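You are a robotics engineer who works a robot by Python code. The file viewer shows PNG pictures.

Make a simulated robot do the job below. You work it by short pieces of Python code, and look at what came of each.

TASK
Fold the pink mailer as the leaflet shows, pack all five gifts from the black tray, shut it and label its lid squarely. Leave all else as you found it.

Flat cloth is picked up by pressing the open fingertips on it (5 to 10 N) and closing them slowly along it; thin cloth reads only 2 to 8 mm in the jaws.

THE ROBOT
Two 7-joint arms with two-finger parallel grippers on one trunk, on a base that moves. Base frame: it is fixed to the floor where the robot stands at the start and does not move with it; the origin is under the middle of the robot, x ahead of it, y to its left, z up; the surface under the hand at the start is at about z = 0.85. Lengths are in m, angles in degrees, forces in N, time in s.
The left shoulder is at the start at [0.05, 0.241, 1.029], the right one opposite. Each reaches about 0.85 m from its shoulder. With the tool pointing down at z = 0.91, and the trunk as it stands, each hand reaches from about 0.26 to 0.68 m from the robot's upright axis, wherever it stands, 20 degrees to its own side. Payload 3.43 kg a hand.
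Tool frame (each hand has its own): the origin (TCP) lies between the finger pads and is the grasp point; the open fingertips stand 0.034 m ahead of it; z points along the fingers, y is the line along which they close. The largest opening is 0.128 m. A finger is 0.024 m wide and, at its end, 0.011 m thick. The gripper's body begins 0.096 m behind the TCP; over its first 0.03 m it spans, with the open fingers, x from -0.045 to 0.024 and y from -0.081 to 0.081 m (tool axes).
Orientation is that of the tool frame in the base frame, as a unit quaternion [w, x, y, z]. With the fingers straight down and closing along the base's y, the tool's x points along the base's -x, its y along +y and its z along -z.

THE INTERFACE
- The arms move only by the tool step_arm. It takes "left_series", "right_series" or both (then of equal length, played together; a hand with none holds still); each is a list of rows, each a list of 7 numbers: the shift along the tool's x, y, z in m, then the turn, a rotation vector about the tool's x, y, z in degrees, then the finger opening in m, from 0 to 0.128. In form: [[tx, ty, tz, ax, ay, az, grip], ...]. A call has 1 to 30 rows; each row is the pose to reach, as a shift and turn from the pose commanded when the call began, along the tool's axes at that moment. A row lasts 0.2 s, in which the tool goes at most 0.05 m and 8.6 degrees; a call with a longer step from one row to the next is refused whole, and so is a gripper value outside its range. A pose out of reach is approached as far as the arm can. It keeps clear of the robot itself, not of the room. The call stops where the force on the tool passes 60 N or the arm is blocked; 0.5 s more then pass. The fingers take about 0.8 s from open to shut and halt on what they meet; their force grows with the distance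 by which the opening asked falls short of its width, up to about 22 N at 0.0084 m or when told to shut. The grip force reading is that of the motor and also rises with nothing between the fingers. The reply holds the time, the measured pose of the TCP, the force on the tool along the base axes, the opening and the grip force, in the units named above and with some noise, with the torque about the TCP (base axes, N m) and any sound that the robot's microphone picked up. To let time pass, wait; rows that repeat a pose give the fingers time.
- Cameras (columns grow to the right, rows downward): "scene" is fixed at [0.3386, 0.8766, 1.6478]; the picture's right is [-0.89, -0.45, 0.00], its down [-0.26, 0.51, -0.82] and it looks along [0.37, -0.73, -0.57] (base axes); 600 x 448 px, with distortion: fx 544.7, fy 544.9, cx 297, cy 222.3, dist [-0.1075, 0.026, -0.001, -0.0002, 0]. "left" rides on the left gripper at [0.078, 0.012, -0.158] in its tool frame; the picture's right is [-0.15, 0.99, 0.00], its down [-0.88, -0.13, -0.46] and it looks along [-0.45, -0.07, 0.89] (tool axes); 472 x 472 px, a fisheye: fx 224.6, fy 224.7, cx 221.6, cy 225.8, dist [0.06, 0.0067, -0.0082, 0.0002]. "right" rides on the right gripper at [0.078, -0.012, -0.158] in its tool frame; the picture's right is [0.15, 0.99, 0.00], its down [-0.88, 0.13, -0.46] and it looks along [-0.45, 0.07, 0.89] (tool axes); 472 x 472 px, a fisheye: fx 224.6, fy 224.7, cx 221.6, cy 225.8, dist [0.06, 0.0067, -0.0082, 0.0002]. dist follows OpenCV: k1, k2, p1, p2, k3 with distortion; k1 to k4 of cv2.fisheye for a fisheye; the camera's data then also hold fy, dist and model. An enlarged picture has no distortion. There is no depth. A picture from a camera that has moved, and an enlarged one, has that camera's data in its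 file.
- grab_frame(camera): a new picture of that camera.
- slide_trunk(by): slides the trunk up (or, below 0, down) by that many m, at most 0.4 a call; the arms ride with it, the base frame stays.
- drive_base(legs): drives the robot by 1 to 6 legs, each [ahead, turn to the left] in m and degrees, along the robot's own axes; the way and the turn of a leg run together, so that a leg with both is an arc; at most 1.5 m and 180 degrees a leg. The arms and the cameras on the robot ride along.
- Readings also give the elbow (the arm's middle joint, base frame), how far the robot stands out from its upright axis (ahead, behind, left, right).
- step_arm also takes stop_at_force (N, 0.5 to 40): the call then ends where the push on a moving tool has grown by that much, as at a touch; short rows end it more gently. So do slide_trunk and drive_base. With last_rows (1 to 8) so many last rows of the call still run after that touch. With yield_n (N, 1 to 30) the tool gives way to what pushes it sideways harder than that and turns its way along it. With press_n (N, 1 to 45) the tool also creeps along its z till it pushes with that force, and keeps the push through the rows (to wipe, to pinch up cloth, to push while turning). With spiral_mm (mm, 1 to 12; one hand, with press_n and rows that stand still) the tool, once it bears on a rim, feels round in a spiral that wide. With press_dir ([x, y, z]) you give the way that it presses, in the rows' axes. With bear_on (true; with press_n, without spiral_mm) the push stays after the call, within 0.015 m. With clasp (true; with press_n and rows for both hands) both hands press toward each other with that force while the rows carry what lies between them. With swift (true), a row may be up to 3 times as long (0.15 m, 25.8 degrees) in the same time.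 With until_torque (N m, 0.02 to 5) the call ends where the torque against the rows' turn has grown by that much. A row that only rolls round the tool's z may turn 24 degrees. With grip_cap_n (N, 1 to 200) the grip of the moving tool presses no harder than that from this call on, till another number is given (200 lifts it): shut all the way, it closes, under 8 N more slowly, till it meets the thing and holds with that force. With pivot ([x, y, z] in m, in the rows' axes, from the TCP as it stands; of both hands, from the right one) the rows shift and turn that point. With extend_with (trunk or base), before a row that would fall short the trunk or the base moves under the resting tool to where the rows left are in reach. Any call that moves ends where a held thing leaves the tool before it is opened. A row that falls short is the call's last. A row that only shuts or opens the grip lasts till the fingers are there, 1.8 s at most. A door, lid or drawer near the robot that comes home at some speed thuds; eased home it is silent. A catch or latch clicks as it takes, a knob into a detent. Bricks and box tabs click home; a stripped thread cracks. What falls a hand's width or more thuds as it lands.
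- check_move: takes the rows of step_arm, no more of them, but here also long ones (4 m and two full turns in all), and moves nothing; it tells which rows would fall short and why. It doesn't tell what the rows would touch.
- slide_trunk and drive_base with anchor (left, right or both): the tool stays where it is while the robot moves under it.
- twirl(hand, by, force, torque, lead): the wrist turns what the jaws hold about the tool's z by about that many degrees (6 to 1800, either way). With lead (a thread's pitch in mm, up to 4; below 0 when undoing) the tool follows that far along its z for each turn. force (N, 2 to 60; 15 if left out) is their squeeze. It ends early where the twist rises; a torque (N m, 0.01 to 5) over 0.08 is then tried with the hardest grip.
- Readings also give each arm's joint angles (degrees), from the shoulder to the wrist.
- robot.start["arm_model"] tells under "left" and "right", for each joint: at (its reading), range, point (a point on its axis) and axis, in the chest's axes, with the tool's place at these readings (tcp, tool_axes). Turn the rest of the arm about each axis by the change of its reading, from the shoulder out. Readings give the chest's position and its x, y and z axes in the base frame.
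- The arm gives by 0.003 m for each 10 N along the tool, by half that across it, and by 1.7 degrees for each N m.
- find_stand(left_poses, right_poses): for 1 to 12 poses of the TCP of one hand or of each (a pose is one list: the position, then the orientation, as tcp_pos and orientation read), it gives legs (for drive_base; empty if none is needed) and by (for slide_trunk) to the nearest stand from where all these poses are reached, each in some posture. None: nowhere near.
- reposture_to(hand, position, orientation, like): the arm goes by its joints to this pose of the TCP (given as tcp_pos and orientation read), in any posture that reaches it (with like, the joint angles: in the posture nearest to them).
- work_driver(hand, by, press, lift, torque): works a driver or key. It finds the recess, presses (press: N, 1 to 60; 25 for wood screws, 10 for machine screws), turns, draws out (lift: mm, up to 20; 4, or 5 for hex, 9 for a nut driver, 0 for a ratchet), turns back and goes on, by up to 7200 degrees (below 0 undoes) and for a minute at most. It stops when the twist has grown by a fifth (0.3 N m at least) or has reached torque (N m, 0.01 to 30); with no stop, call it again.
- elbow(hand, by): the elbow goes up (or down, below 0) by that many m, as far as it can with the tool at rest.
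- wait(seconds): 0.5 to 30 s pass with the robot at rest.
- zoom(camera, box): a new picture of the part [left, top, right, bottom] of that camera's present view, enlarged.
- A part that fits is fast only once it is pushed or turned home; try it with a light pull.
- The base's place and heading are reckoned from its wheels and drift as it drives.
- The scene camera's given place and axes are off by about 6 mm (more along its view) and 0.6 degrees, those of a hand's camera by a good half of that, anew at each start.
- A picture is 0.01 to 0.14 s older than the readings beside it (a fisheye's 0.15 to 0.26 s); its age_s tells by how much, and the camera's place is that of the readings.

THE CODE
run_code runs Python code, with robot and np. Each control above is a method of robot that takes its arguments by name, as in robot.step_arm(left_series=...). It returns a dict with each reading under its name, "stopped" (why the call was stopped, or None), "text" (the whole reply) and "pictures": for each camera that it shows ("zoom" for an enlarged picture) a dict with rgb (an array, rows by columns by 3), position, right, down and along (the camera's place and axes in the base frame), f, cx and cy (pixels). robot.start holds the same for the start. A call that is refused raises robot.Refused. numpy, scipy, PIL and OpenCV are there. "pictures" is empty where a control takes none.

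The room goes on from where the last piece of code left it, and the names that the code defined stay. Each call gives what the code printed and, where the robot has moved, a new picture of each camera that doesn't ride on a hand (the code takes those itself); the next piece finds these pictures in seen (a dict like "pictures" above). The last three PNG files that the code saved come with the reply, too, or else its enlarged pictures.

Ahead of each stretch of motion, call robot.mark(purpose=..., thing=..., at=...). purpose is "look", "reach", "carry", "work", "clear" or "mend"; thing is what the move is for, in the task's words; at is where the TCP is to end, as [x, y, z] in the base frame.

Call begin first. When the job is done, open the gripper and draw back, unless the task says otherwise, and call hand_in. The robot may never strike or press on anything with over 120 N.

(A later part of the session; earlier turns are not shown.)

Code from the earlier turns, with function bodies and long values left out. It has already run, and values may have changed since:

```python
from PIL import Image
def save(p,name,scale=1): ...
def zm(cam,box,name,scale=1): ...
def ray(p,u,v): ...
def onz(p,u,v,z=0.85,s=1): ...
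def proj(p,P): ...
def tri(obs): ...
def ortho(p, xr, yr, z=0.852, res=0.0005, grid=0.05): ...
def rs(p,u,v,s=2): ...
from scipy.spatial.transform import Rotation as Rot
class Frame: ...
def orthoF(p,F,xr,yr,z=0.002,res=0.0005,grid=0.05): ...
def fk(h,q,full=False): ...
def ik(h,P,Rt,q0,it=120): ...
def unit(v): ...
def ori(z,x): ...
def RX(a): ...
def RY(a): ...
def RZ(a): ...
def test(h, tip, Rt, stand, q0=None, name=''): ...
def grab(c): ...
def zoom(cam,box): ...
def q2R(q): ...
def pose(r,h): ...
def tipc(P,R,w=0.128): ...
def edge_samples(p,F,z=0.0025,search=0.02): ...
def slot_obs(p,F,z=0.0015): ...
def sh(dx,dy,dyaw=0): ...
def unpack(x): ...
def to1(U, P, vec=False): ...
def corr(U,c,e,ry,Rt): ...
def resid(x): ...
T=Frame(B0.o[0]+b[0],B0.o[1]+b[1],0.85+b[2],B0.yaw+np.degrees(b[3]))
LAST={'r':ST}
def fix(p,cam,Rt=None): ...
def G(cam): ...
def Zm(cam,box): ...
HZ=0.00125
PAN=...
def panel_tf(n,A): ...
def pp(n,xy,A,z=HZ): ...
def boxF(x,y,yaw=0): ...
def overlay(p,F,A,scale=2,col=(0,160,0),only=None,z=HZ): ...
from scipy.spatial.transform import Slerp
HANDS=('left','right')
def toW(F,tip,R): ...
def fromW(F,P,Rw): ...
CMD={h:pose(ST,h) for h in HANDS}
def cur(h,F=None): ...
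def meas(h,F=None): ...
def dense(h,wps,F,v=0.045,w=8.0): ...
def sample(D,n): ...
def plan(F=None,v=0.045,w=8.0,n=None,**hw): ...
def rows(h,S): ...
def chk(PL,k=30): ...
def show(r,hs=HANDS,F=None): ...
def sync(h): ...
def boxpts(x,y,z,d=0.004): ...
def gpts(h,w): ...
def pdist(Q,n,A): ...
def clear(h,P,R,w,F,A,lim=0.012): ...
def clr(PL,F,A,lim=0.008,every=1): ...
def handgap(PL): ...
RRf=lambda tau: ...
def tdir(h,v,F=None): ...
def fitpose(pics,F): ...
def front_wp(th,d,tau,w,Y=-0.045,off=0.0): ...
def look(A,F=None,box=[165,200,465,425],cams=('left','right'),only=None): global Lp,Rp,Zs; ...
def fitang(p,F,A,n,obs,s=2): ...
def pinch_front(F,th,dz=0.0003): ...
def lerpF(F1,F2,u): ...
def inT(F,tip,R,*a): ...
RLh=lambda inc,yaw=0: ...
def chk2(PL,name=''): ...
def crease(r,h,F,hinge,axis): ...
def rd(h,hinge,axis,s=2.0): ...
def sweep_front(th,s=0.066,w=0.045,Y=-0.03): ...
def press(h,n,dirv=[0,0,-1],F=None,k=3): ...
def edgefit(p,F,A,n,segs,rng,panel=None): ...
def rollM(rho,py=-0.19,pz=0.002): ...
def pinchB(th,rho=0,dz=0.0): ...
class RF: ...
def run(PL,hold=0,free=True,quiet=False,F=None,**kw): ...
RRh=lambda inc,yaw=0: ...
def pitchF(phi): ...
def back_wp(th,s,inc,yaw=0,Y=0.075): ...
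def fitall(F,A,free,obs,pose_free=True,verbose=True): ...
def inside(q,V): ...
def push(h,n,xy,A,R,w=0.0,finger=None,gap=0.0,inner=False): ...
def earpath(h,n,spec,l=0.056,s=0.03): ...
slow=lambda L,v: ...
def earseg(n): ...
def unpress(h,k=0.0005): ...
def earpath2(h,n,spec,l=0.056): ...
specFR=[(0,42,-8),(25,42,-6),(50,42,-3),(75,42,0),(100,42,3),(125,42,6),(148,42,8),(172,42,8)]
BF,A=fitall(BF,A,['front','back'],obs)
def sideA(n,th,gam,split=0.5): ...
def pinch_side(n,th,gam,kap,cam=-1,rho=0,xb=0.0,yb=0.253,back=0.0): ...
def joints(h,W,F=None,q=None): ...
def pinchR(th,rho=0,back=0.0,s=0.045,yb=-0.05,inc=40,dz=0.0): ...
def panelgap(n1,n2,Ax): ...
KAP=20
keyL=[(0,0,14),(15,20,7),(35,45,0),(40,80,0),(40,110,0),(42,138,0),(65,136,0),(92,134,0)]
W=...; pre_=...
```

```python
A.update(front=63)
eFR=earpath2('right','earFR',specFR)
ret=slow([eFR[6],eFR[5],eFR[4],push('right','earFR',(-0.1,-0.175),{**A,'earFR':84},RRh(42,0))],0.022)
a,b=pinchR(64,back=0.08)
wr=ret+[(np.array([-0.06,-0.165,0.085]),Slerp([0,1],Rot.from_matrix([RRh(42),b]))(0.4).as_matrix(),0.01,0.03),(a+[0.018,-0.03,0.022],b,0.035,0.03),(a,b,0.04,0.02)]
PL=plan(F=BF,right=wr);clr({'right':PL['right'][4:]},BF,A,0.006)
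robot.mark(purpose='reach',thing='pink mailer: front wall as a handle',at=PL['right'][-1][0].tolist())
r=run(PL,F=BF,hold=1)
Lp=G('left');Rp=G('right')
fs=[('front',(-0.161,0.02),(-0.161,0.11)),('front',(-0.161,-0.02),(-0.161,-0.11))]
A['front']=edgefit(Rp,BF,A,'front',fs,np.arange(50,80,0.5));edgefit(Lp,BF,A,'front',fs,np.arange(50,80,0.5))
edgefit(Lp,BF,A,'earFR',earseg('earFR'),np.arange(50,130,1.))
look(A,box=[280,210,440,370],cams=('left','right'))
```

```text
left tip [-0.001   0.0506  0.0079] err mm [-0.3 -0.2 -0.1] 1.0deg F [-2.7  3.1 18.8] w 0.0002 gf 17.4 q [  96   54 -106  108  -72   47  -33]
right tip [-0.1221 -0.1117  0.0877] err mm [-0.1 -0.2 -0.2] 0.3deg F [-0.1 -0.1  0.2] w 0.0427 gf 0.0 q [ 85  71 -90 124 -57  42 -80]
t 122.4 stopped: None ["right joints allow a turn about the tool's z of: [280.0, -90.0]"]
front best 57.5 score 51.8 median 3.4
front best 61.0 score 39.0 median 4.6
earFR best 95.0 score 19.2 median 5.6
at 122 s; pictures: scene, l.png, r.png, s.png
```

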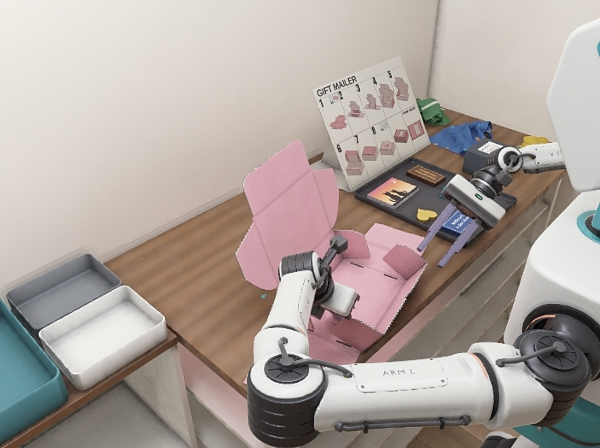

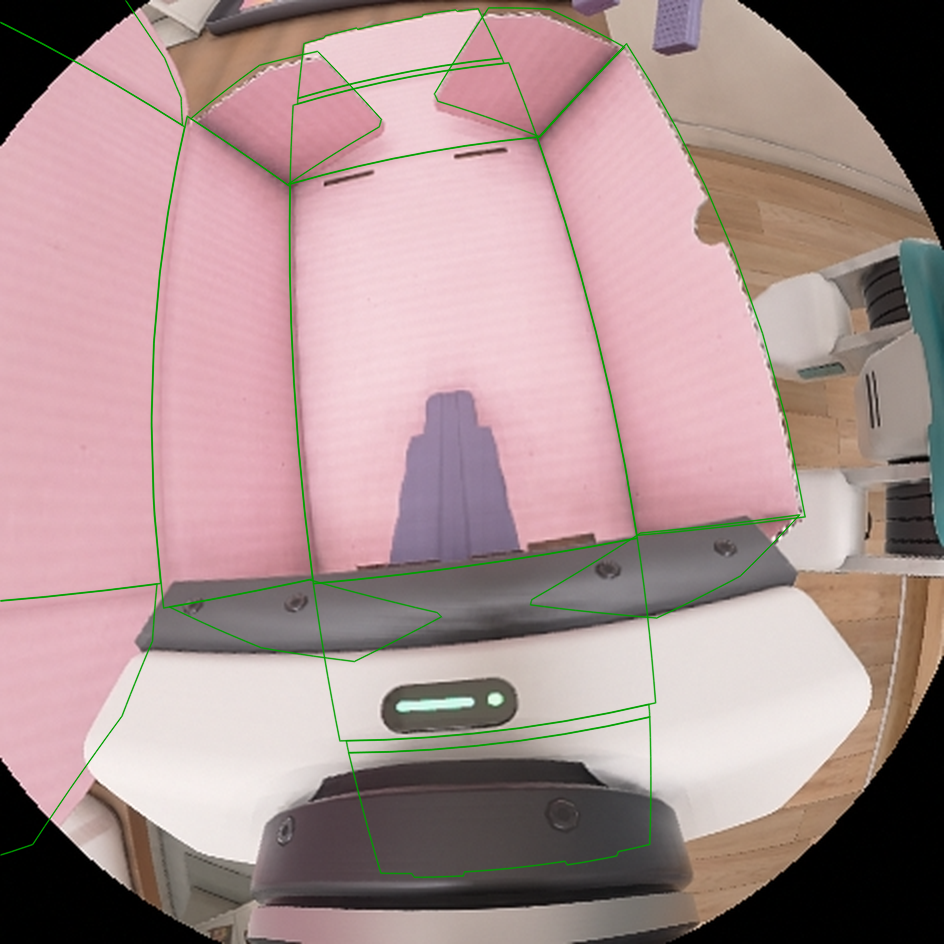

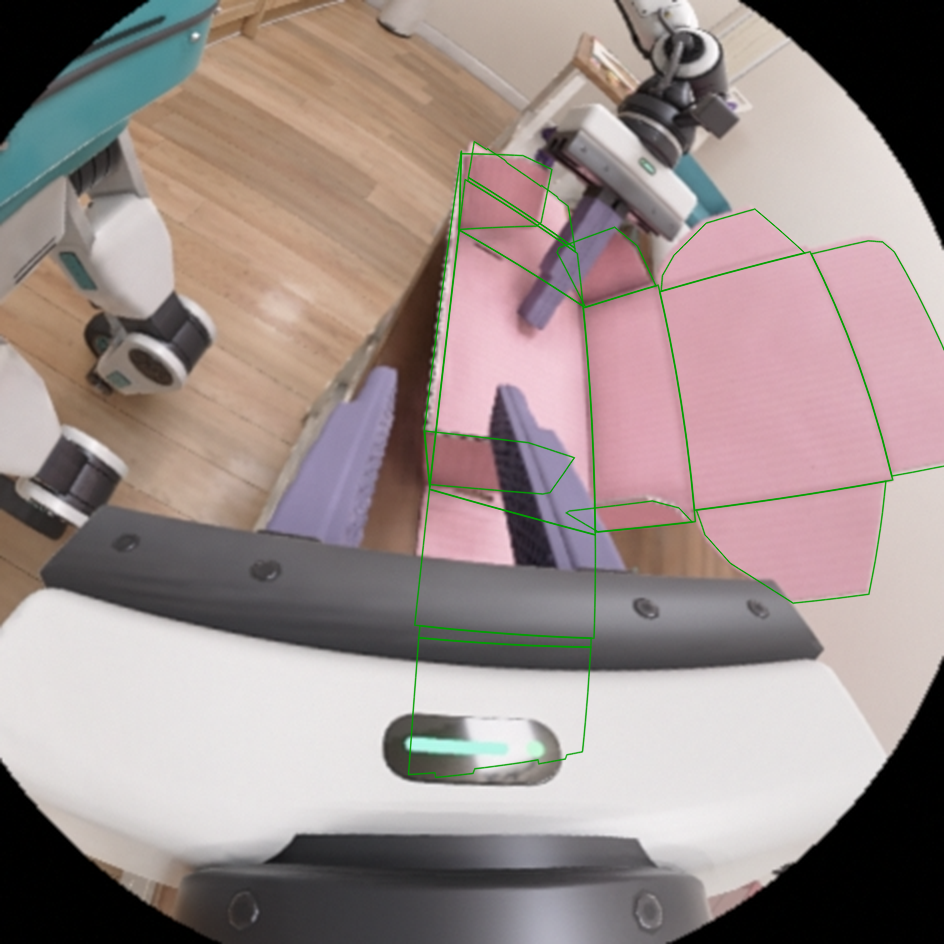

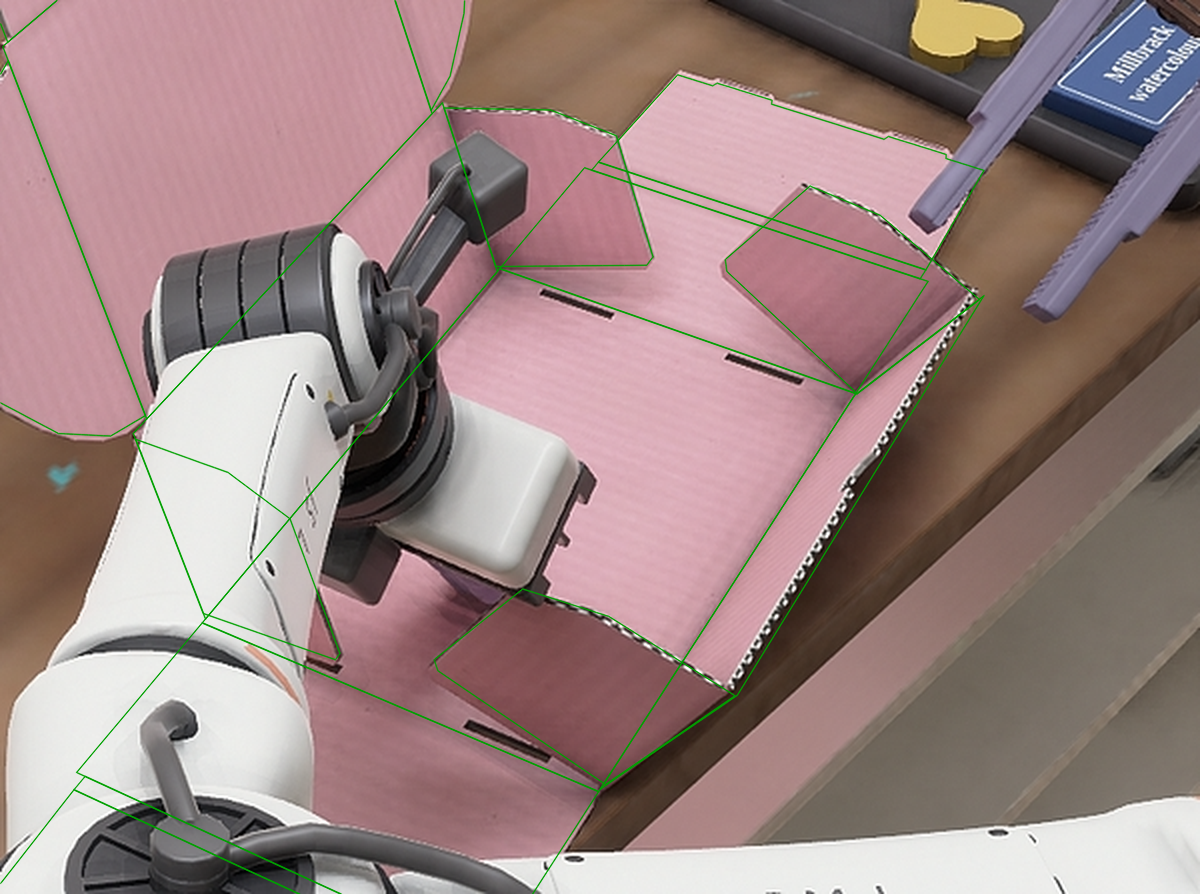

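```python
A.update(front=60,earFR=92)
a,b=pinchR(61)
robot.mark(purpose='reach',thing='pink mailer: front wall as a handle',at=toW(BF,a,b)[0].tolist())
PL=plan(F=BF,right=[(pinchR(61,back=0.05)[0],b,0.03,0.02),(a,b,0.018,0.02)]);P,R,_=PL['right'][-1];PL['right']+=[(P,R,0.0)]*2
r=run(PL,F=BF,free=False)
unpress('left',0.00045)
F2=boxF(-0.095,0.0,3);KAP=10
pa,pb=pinch_side('L',0,0,KAP,1,14,back=0.075);pa2,pb2,_=inT(F2,pa,pb,0)
tl,Rl=cur('left')
wl=[inT(BF,np.array([0.0,0.075,0.06]),RLh(55),0.0,0.03),inT(BF,np.array([-0.005,0.135,0.135]),RLh(55),0.0),(np.array([-0.11,0.26,0.15]),Slerp([0,1],Rot.from_matrix([Rl,pb2]))(0.55).as_matrix(),0.02),(pa2,pb2,0.05)]
PLl=plan(left=wl);chk2(PLl);clr({'left':PLl['left'][1:]},BF,A,0.01)
N=len(PLl['left']);wr=[inT(lerpF(BF,F2,u),*pinchR(61+9*u,0,dz=0.001),0.0) for u in(0.33,0.66,1)]
PLr=plan(right=wr,n=N-5);PL={'left':PLl['left'],'right':[(*CMD['right'],0.0)]*5+PLr['right']};handgap(PL)
robot.mark(purpose='reach',thing='pink mailer: left side wall',at=PL['left'][-1][0].tolist())
r=run(PL,F=F2);BF=F2;A['front']=70
robot.mark(purpose='work',thing='pink mailer: tilt it to get at the left side wall',at=toW(BF,*pinchR(70,14))[0].tolist())
r=run(plan(F=BF,w=3.5,right=[(*pinchR(70,x,dz=0.001),0.0) for x in(7,14)]),F=BF,free=False)
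Fr=RF(BF,*rollM(14,-0.1213,0.0))
look(A,F=Fr,box=[190,200,460,420],cams=('left',))
```

```text
left tip [-0.001   0.0506  0.0079] err mm [-0.3 -0.2 -0.1] 1.0deg F [-1.5  2.7 18.7] w 0.0002 gf 16.9 q [  96   54 -105  108  -72   47  -33]
right tip [-0.1022 -0.0492  0.0386] err mm [-0.9  0.8 -2. ] 0.2deg F [-0.4  0.2  0.3] w 0.0029 gf 22.0 q [  85   60 -101  124  -71   28  -72]
t 124.6 stopped: None ["right joints allow a turn about the tool's z of: [330.0, -100.0]"]
 17 ['every row is in reach']
hand gap mm [128 135 156 187 213 230 247 265 283 301 320 328 333 339 345 353 361]
left tip [-0.0148  0.3142  0.1079] err mm [-0.7  0.4 -0.7] 0.1deg F [0.4 0.8 0.2] w 0.0497 gf 0.2 q [  88   84 -106   74   -7   83  -19]
right tip [-0.0952 -0.05    0.0448] err mm [-0.2  0.   0.1] 0.1deg F [-0.   0.5  0.4] w 0.0029 gf 21.9 q [  93   57 -106  130  -91   26  -34]
t 129.2 stopped: None ["left joints allow a turn about the tool's z of: [150.0, -190.0]", "right joints allow a turn about the tool's z of: [200.0, -140.0]"]
left tip [-0.0149  0.3143  0.1078] err mm [-0.8  0.5 -0.8] 0.1deg F [-0.4  0.2 -0.1] w 0.0497 gf 0.1 q [  88   84 -106   74   -7   83  -19]
right tip [-0.0945 -0.0648  0.0605] err mm [ 0.4 -2.1 -0. ] 0.6deg F [-0.4  1.1 -0.1] w 0.0029 gf 22.3 q [ 76  66 -95 128 -60  21 -72]
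t 130.5 stopped: None ["right joints allow a turn about the tool's z of: [340.0, -110.0]"]
at 130 s; pictures: scene, l.png, s.png
```

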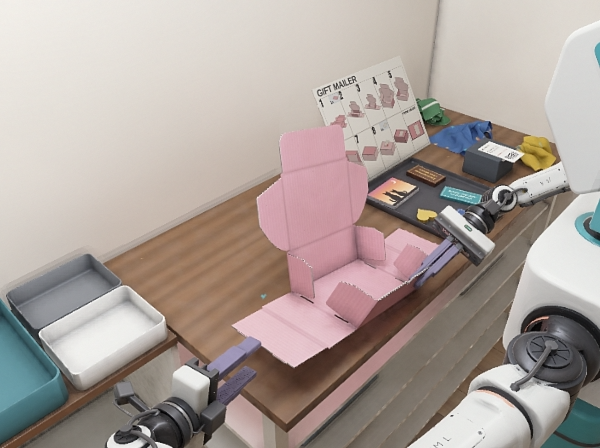

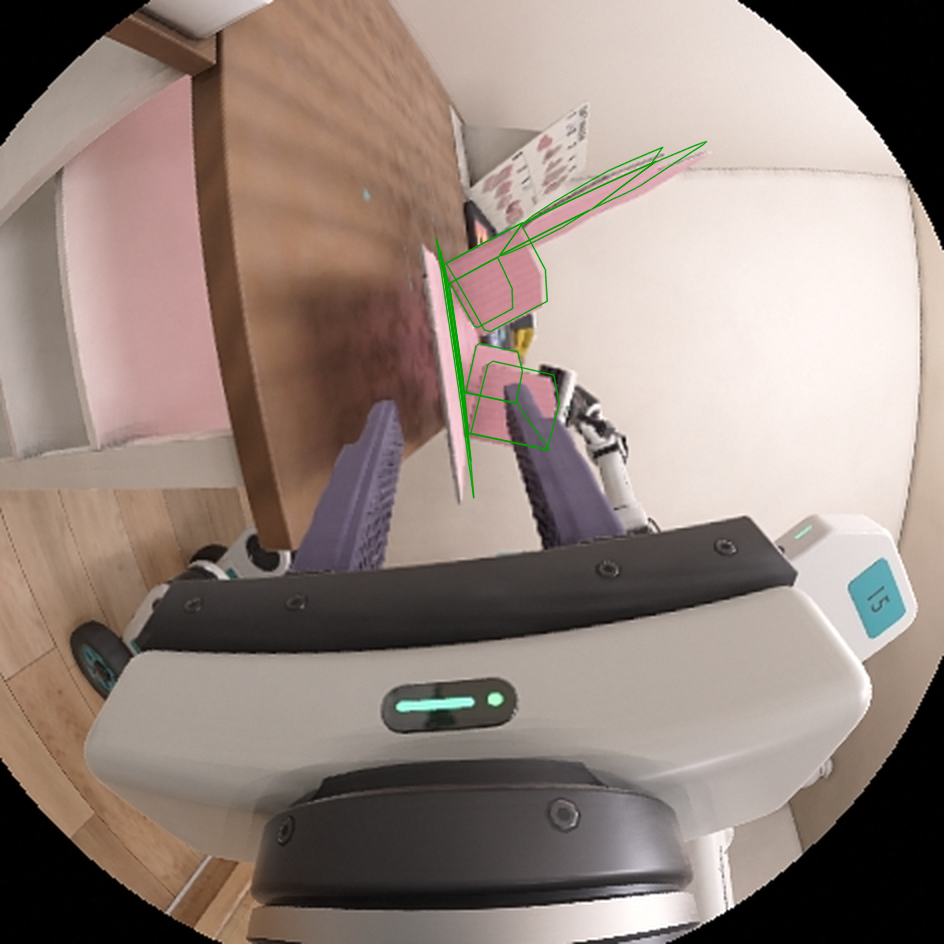

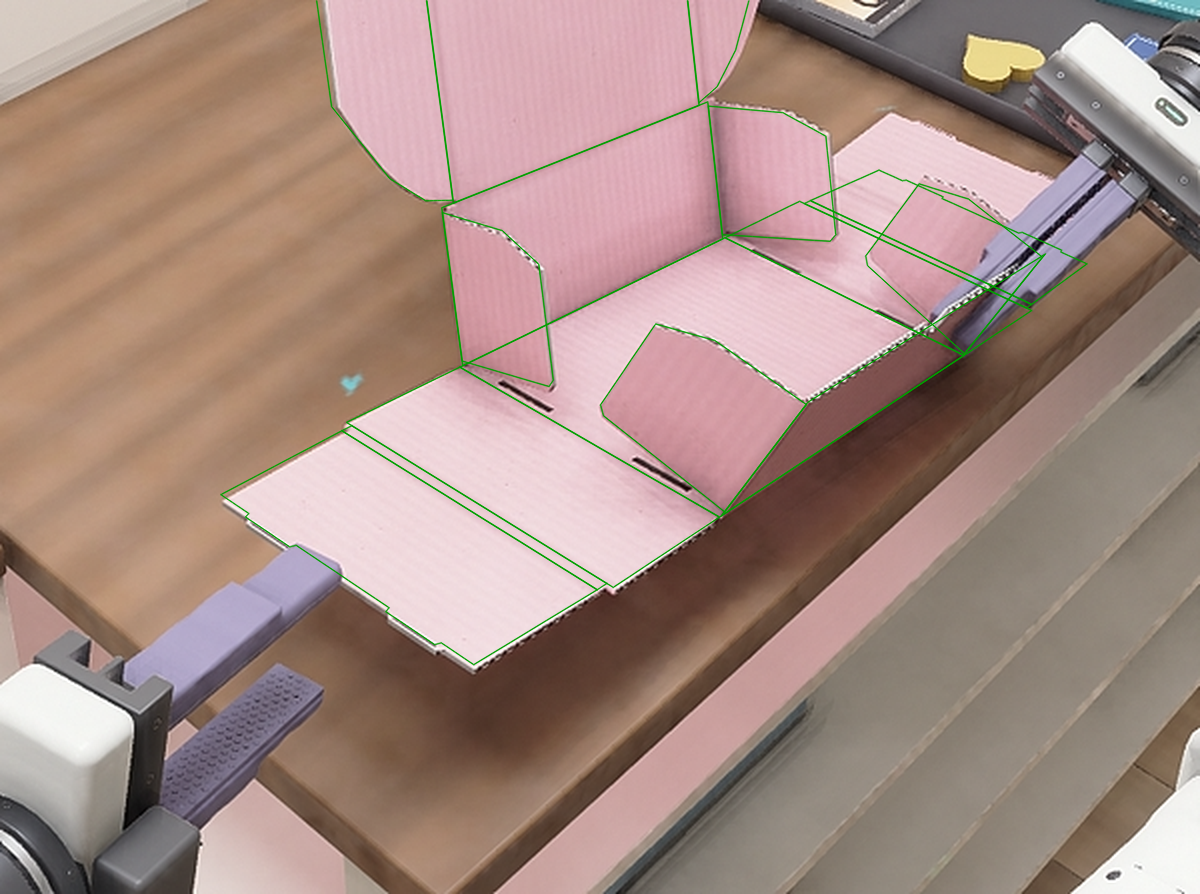

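```python
a,b=pinch_side('L',-1.5,-2,KAP,1,14)
robot.mark(purpose='reach',thing='pink mailer: left side wall',at=toW(BF,a,b)[0].tolist())
PL=plan(F=BF,left=[(a-0.04*b[:,2],b,0.035,0.025),(a,b,0.018,0.018)]);P,R,_=PL['left'][-1];PL['left']+=[(P,R,0.0)]*3
r=run(PL,F=BF,free=False)
look(A,F=Fr,box=[190,200,460,420],cams=('left',))
```

```text
left tip [0.0003 0.2436 0.0877] err mm [ 0.3  1.2 -0.3] 0.2deg F [-0.5  0.9 -0.6] w 0.0023 gf 22.1 q [  86   80 -109   83   -3   71  -22]
right tip [-0.0952 -0.0628  0.0593] err mm [-0.4 -0.2 -1.2] 0.3deg F [0.1 0.7 0.2] w 0.0029 gf 21.8 q [ 74  66 -94 127 -59  20 -74]
t 132.8 stopped: None ["left joints allow a turn about the tool's z of: [150.0, -200.0]"]
at 133 s; pictures: scene, l.png, s.png
```

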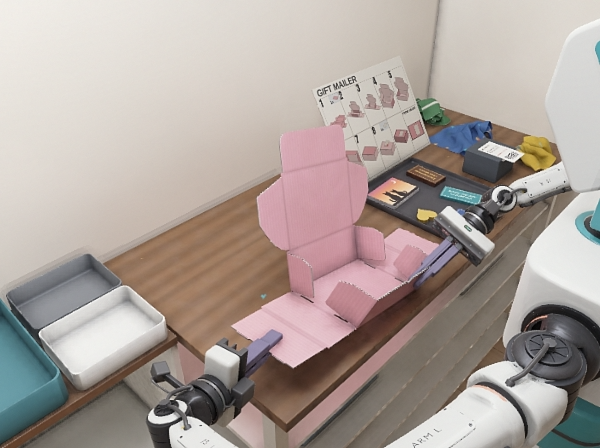

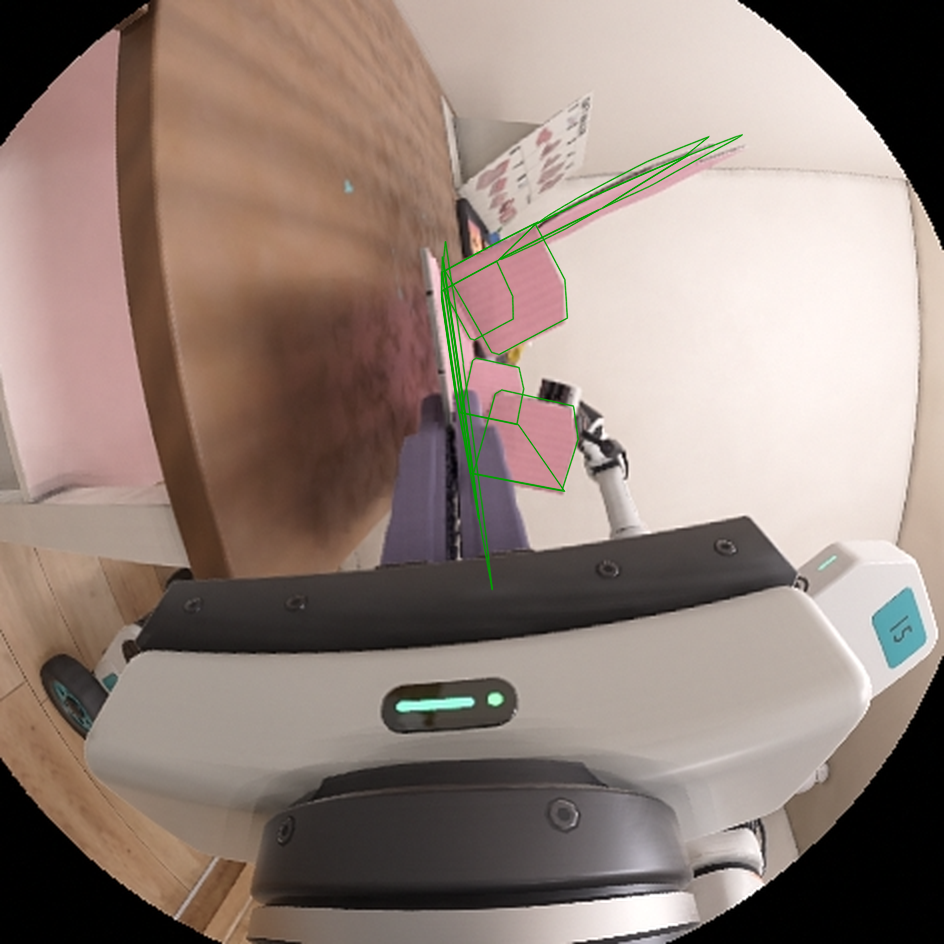

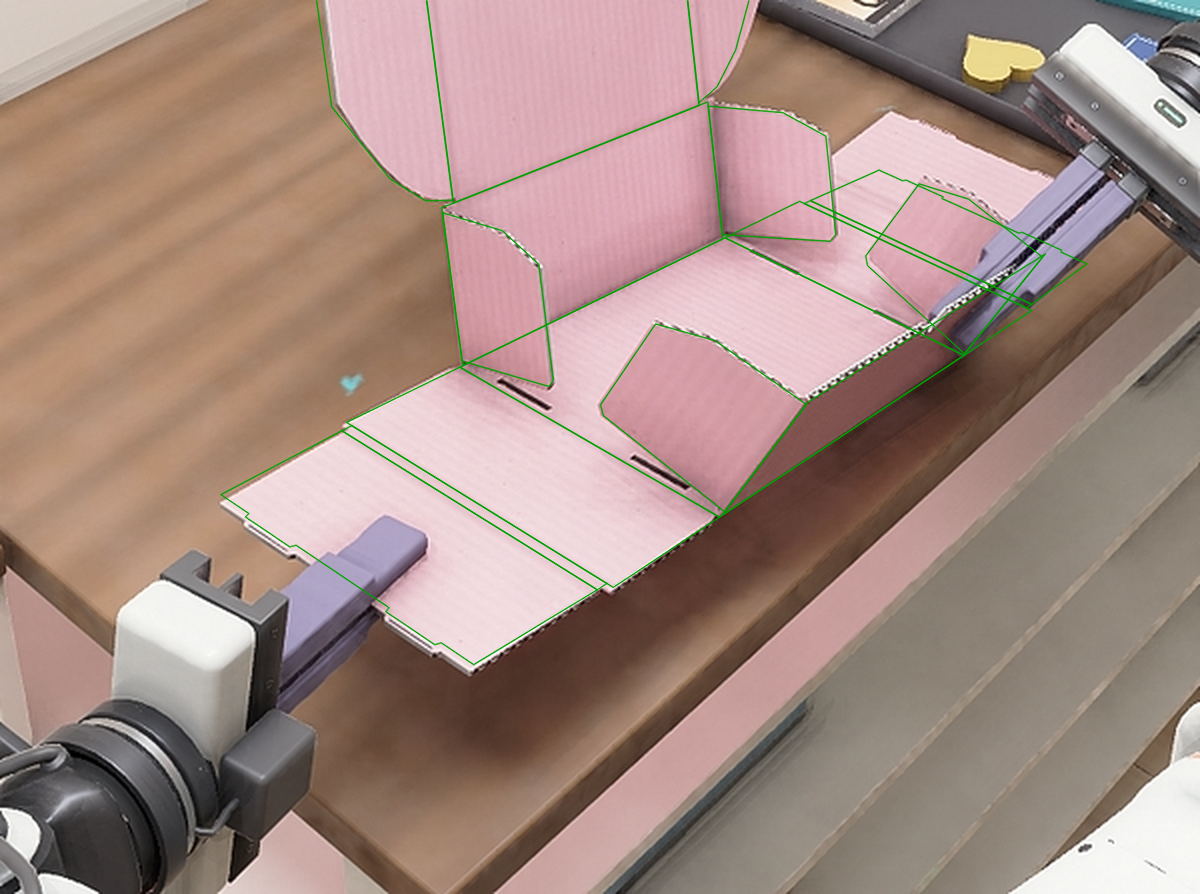

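```python
ks=[(5,6,11),(12,15,7),(22,28,3.5),(33,44,0)]
# equal timing for both hands: sample the same key values
def both(ks,n):
    ks=np.array(ks,float);u=np.linspace(0,len(ks)-1,n+1)[1:];K=np.stack([np.interp(u,np.arange(len(ks)),ks[:,j]) for j in range(3)],1)
    return {'left':[(*toW(BF,*pinch_side('L',a,b,KAP,1,c)),0.0) for a,b,c in K],'right':[(*toW(BF,*pinchR(70,c,dz=0.001*c/14)),0.0) for a,b,c in K]}
P1=both([(-1.5,-2,14)]+ks,7);P2=both([ks[-1],(38,62,0),(40,80,0),(40,98,0),(40,115,0)],11)
PL={h:P1[h]+P2[h] for h in HANDS};chk2(PL)
robot.mark(purpose='work',thing='pink mailer: left side wall',at=PL['left'][-1][0].tolist())
r=run(PL,F=BF,free=False)
look({**A,**sideA('L',40,115)},box=[190,200,460,420],cams=('left','right'))
```

```text
18 ['every row is in reach']
left tip [0.0004 0.1695 0.0989] err mm [ 0.4 -0.1 -0.1] 0.5deg F [1.3 0.3 1.3] w 0.0022 gf 21.5 q [ 120   28 -114  104  -83   97   70]
right tip [-0.0937 -0.0519  0.0422] err mm [ 1.2 -1.9 -1.4] 0.5deg F [-1.4 -1.1 -2.2] w 0.0029 gf 21.6 q [  96   56 -111  130  -90   24  -34]
t 136.8 stopped: None ["left joints allow a turn about the tool's z of: [240.0, -100.0]", "right joints allow a turn about the tool's z of: [200.0, -140.0]"]
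at 137 s; pictures: scene, l.png, r.png, s.png
```

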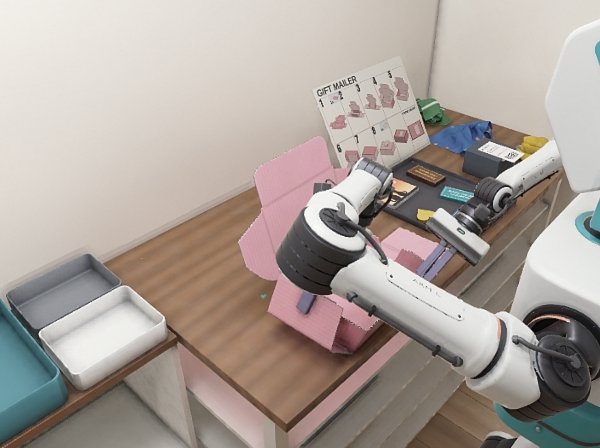

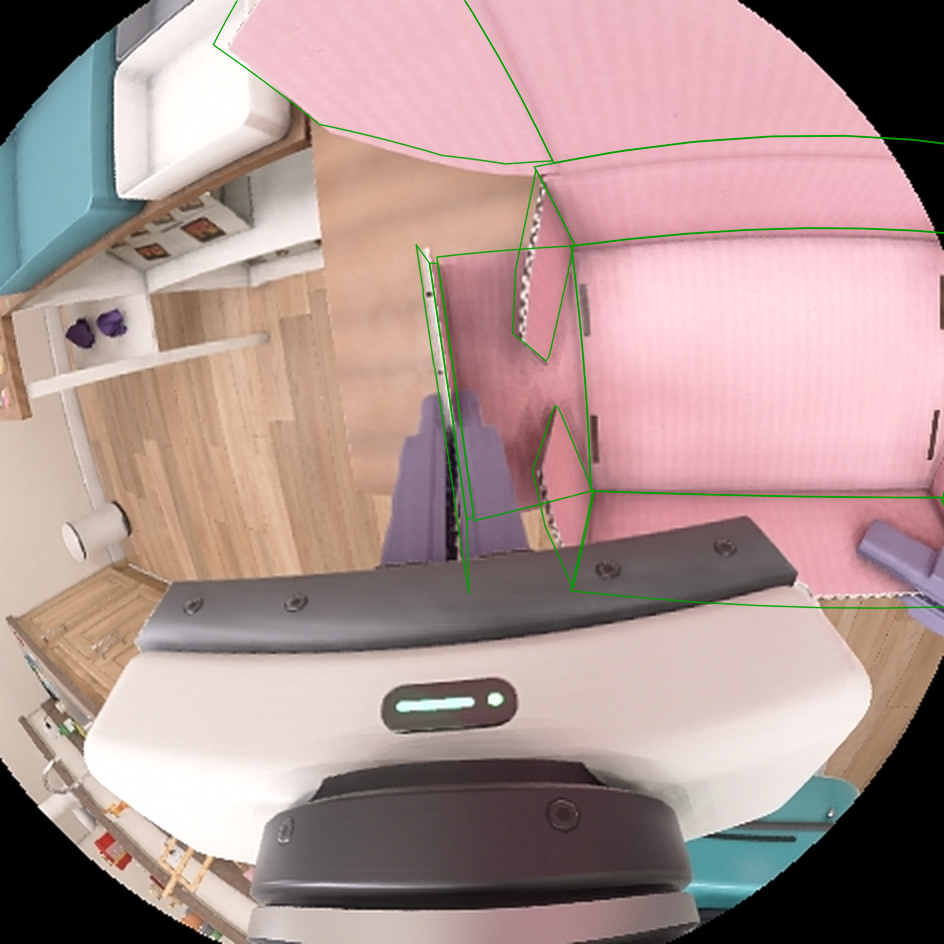

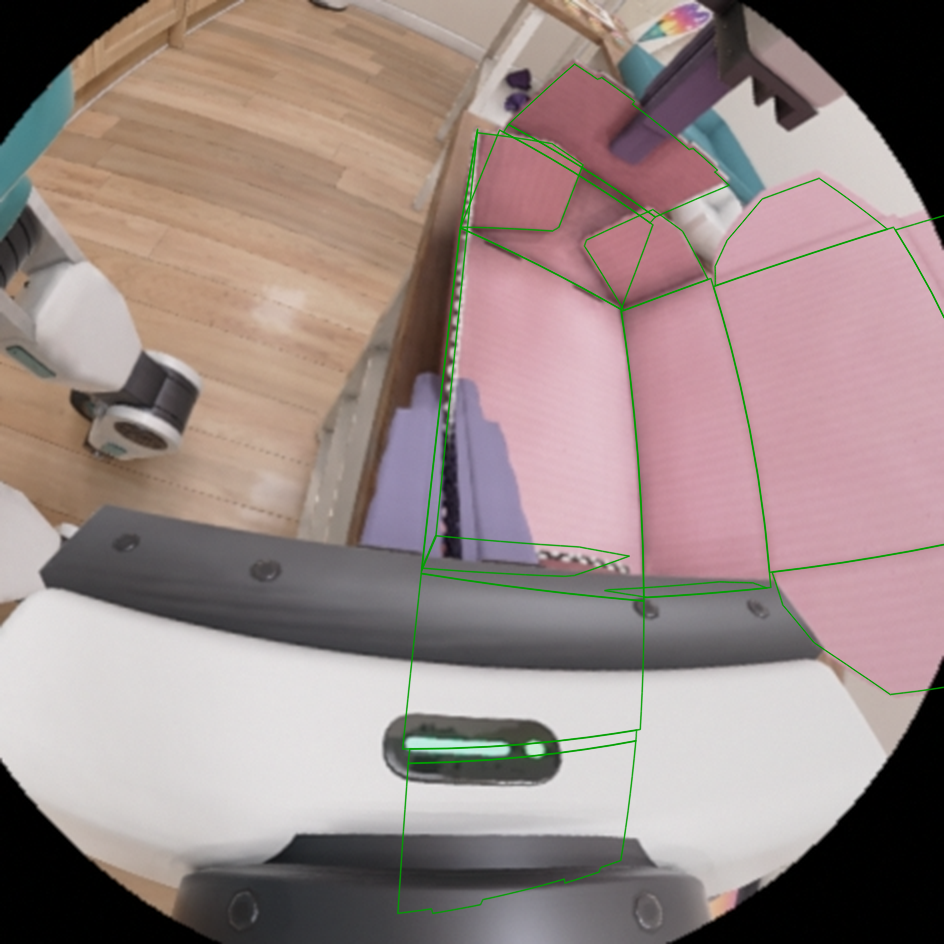

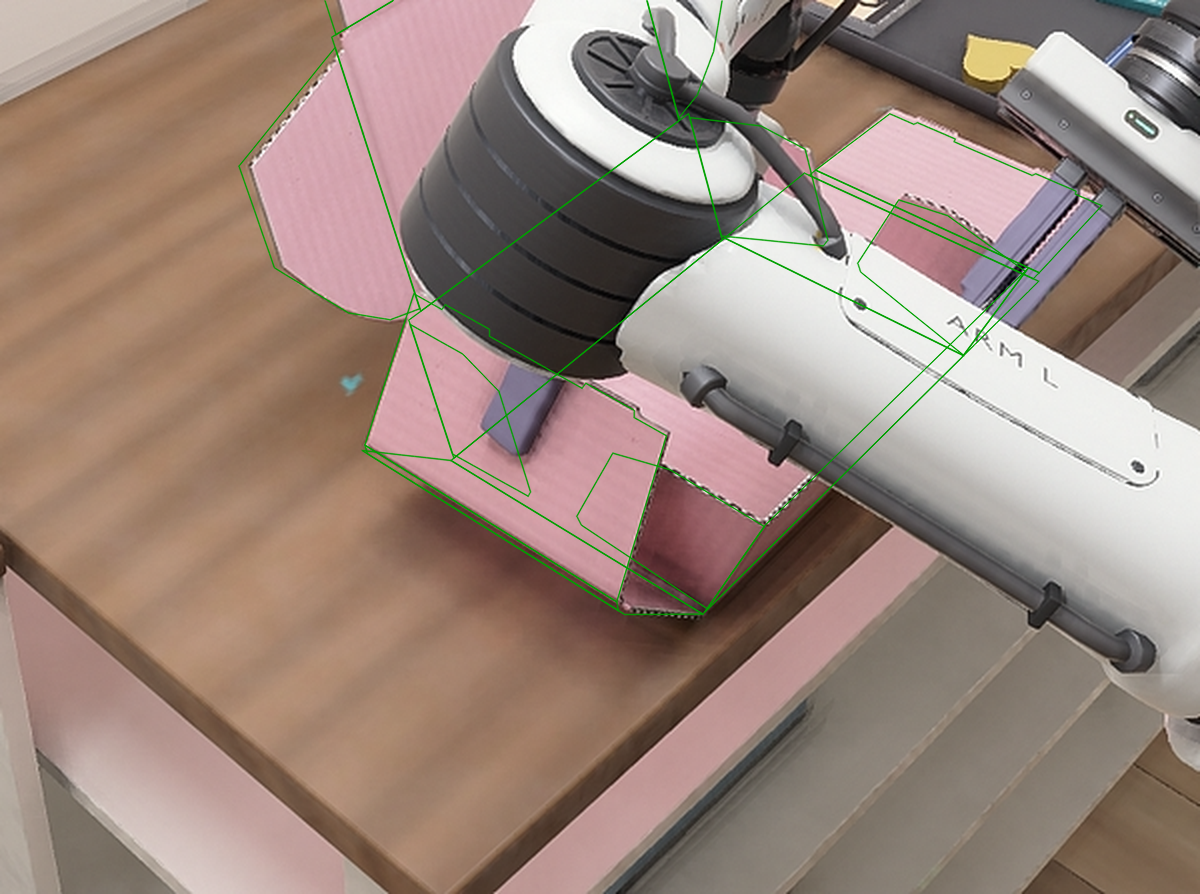

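```python
def zat(cam,P,half,name,A=None,F=None,only=None):
    p=G(cam);uv=proj(p,(F or BF).w(P))[0];hx=half*(600/447 if cam=='scene' else 1)
    z=Zm(cam,[max(0,uv[0]-hx),max(0,uv[1]-half),min(p['rgb'].shape[1],uv[0]+hx),min(p['rgb'].shape[0],uv[1]+half)])
    Image.fromarray(overlay(z,F or BF,A,only=only) if A is not None else np.array(Image.fromarray(z['rgb']).resize((z['rgb'].shape[1]*2,z['rgb'].shape[0]*2),Image.LANCZOS))).save(name);return z
Ax={**A,**sideA('L',40,115)}
z1=zat('scene',pp('spineL',[-0.076,0.208],Ax)[0],12,'a.png')
z2=zat('scene',pp('spineL',[-0.076,0.208],Ax)[0],12,'b.png',Ax,only=['sideL','spineL','innerL'])
```

```text
at 137 s; pictures: a.png, b.png
```

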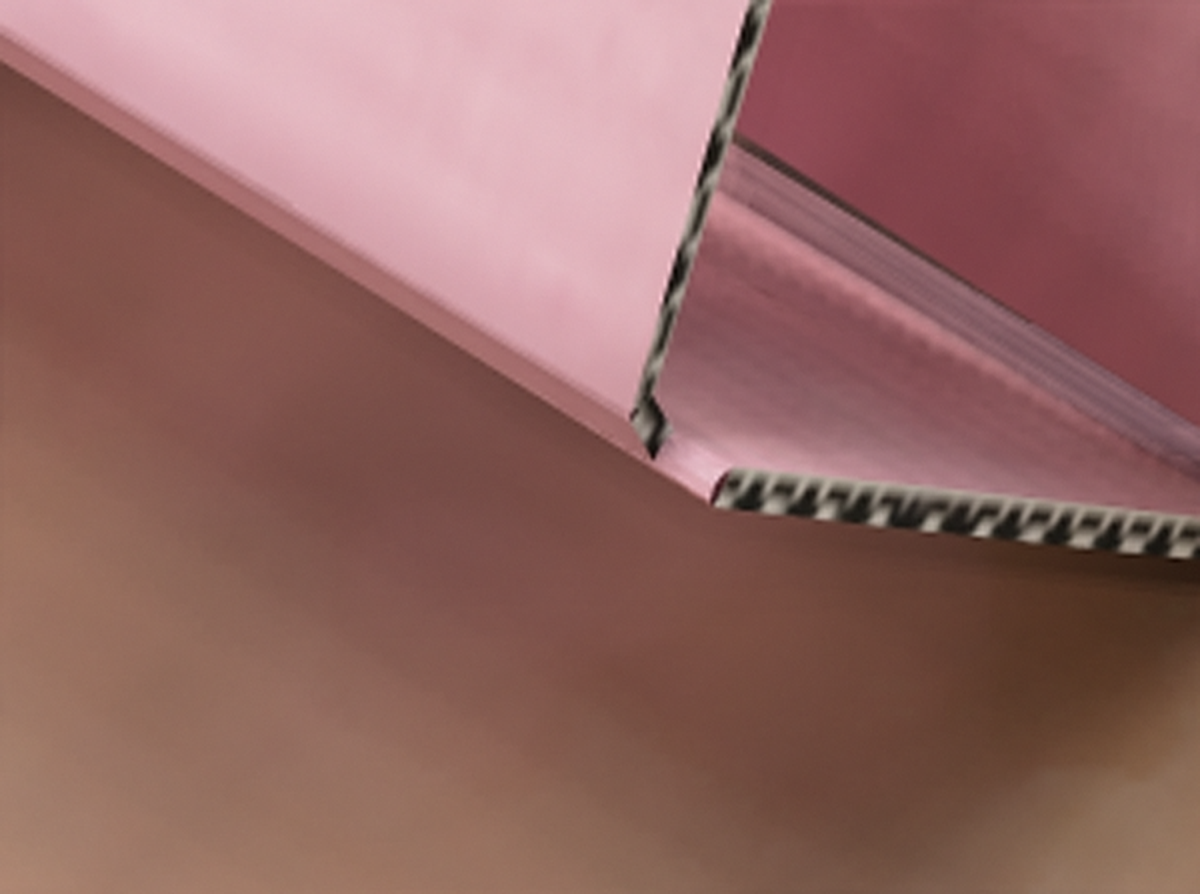

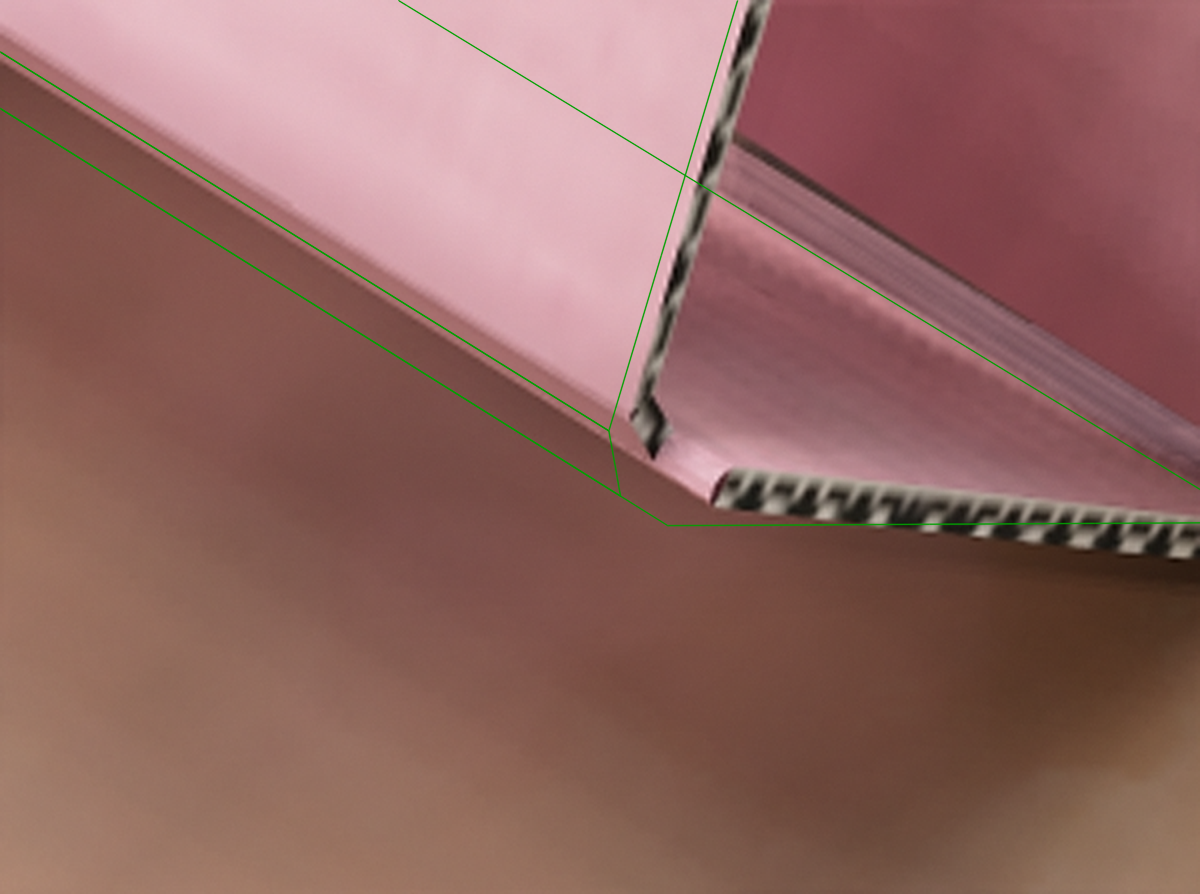

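```python
PL={'left':both([(40,115,0),(40,127,0),(42,138,0),(55,137,0),(68,136,0),(80,135,0),(92,134,0)],12)['left']};chk2(PL);handgap(PL)
robot.mark(purpose='work',thing='pink mailer: left side wall',at=PL['left'][-1][0].tolist())
r=run(PL,F=BF,free=False,hold=2)
A.update(earFL=90,earBL=90,back=70)
look({**A,**sideA('L',92,134)},box=[220,220,420,400],cams=('left','right'))
```

```text
12 ['every row is in reach']
hand gap mm [141 118  92  72  74  77  79  79  72  66  60  54]
left tip [0.0009 0.0875 0.119 ] err mm [ 0.9  0.4 -1.9] 0.4deg F [1.3 2.1 0.1] w 0.0023 gf 22.2 q [ 121   -3 -121   83  -75  106   70]
right tip [-0.0936 -0.0514  0.0428] err mm [ 1.3 -1.4 -0.7] 0.3deg F [-1.7 -2.8 -0.9] w 0.0029 gf 22.7 q [  96   57 -111  130  -90   23  -34]
t 139.6 stopped: None ["left joints allow a turn about the tool's z of: [240.0, -100.0]"]
at 140 s; pictures: scene, l.png, r.png, s.png
```

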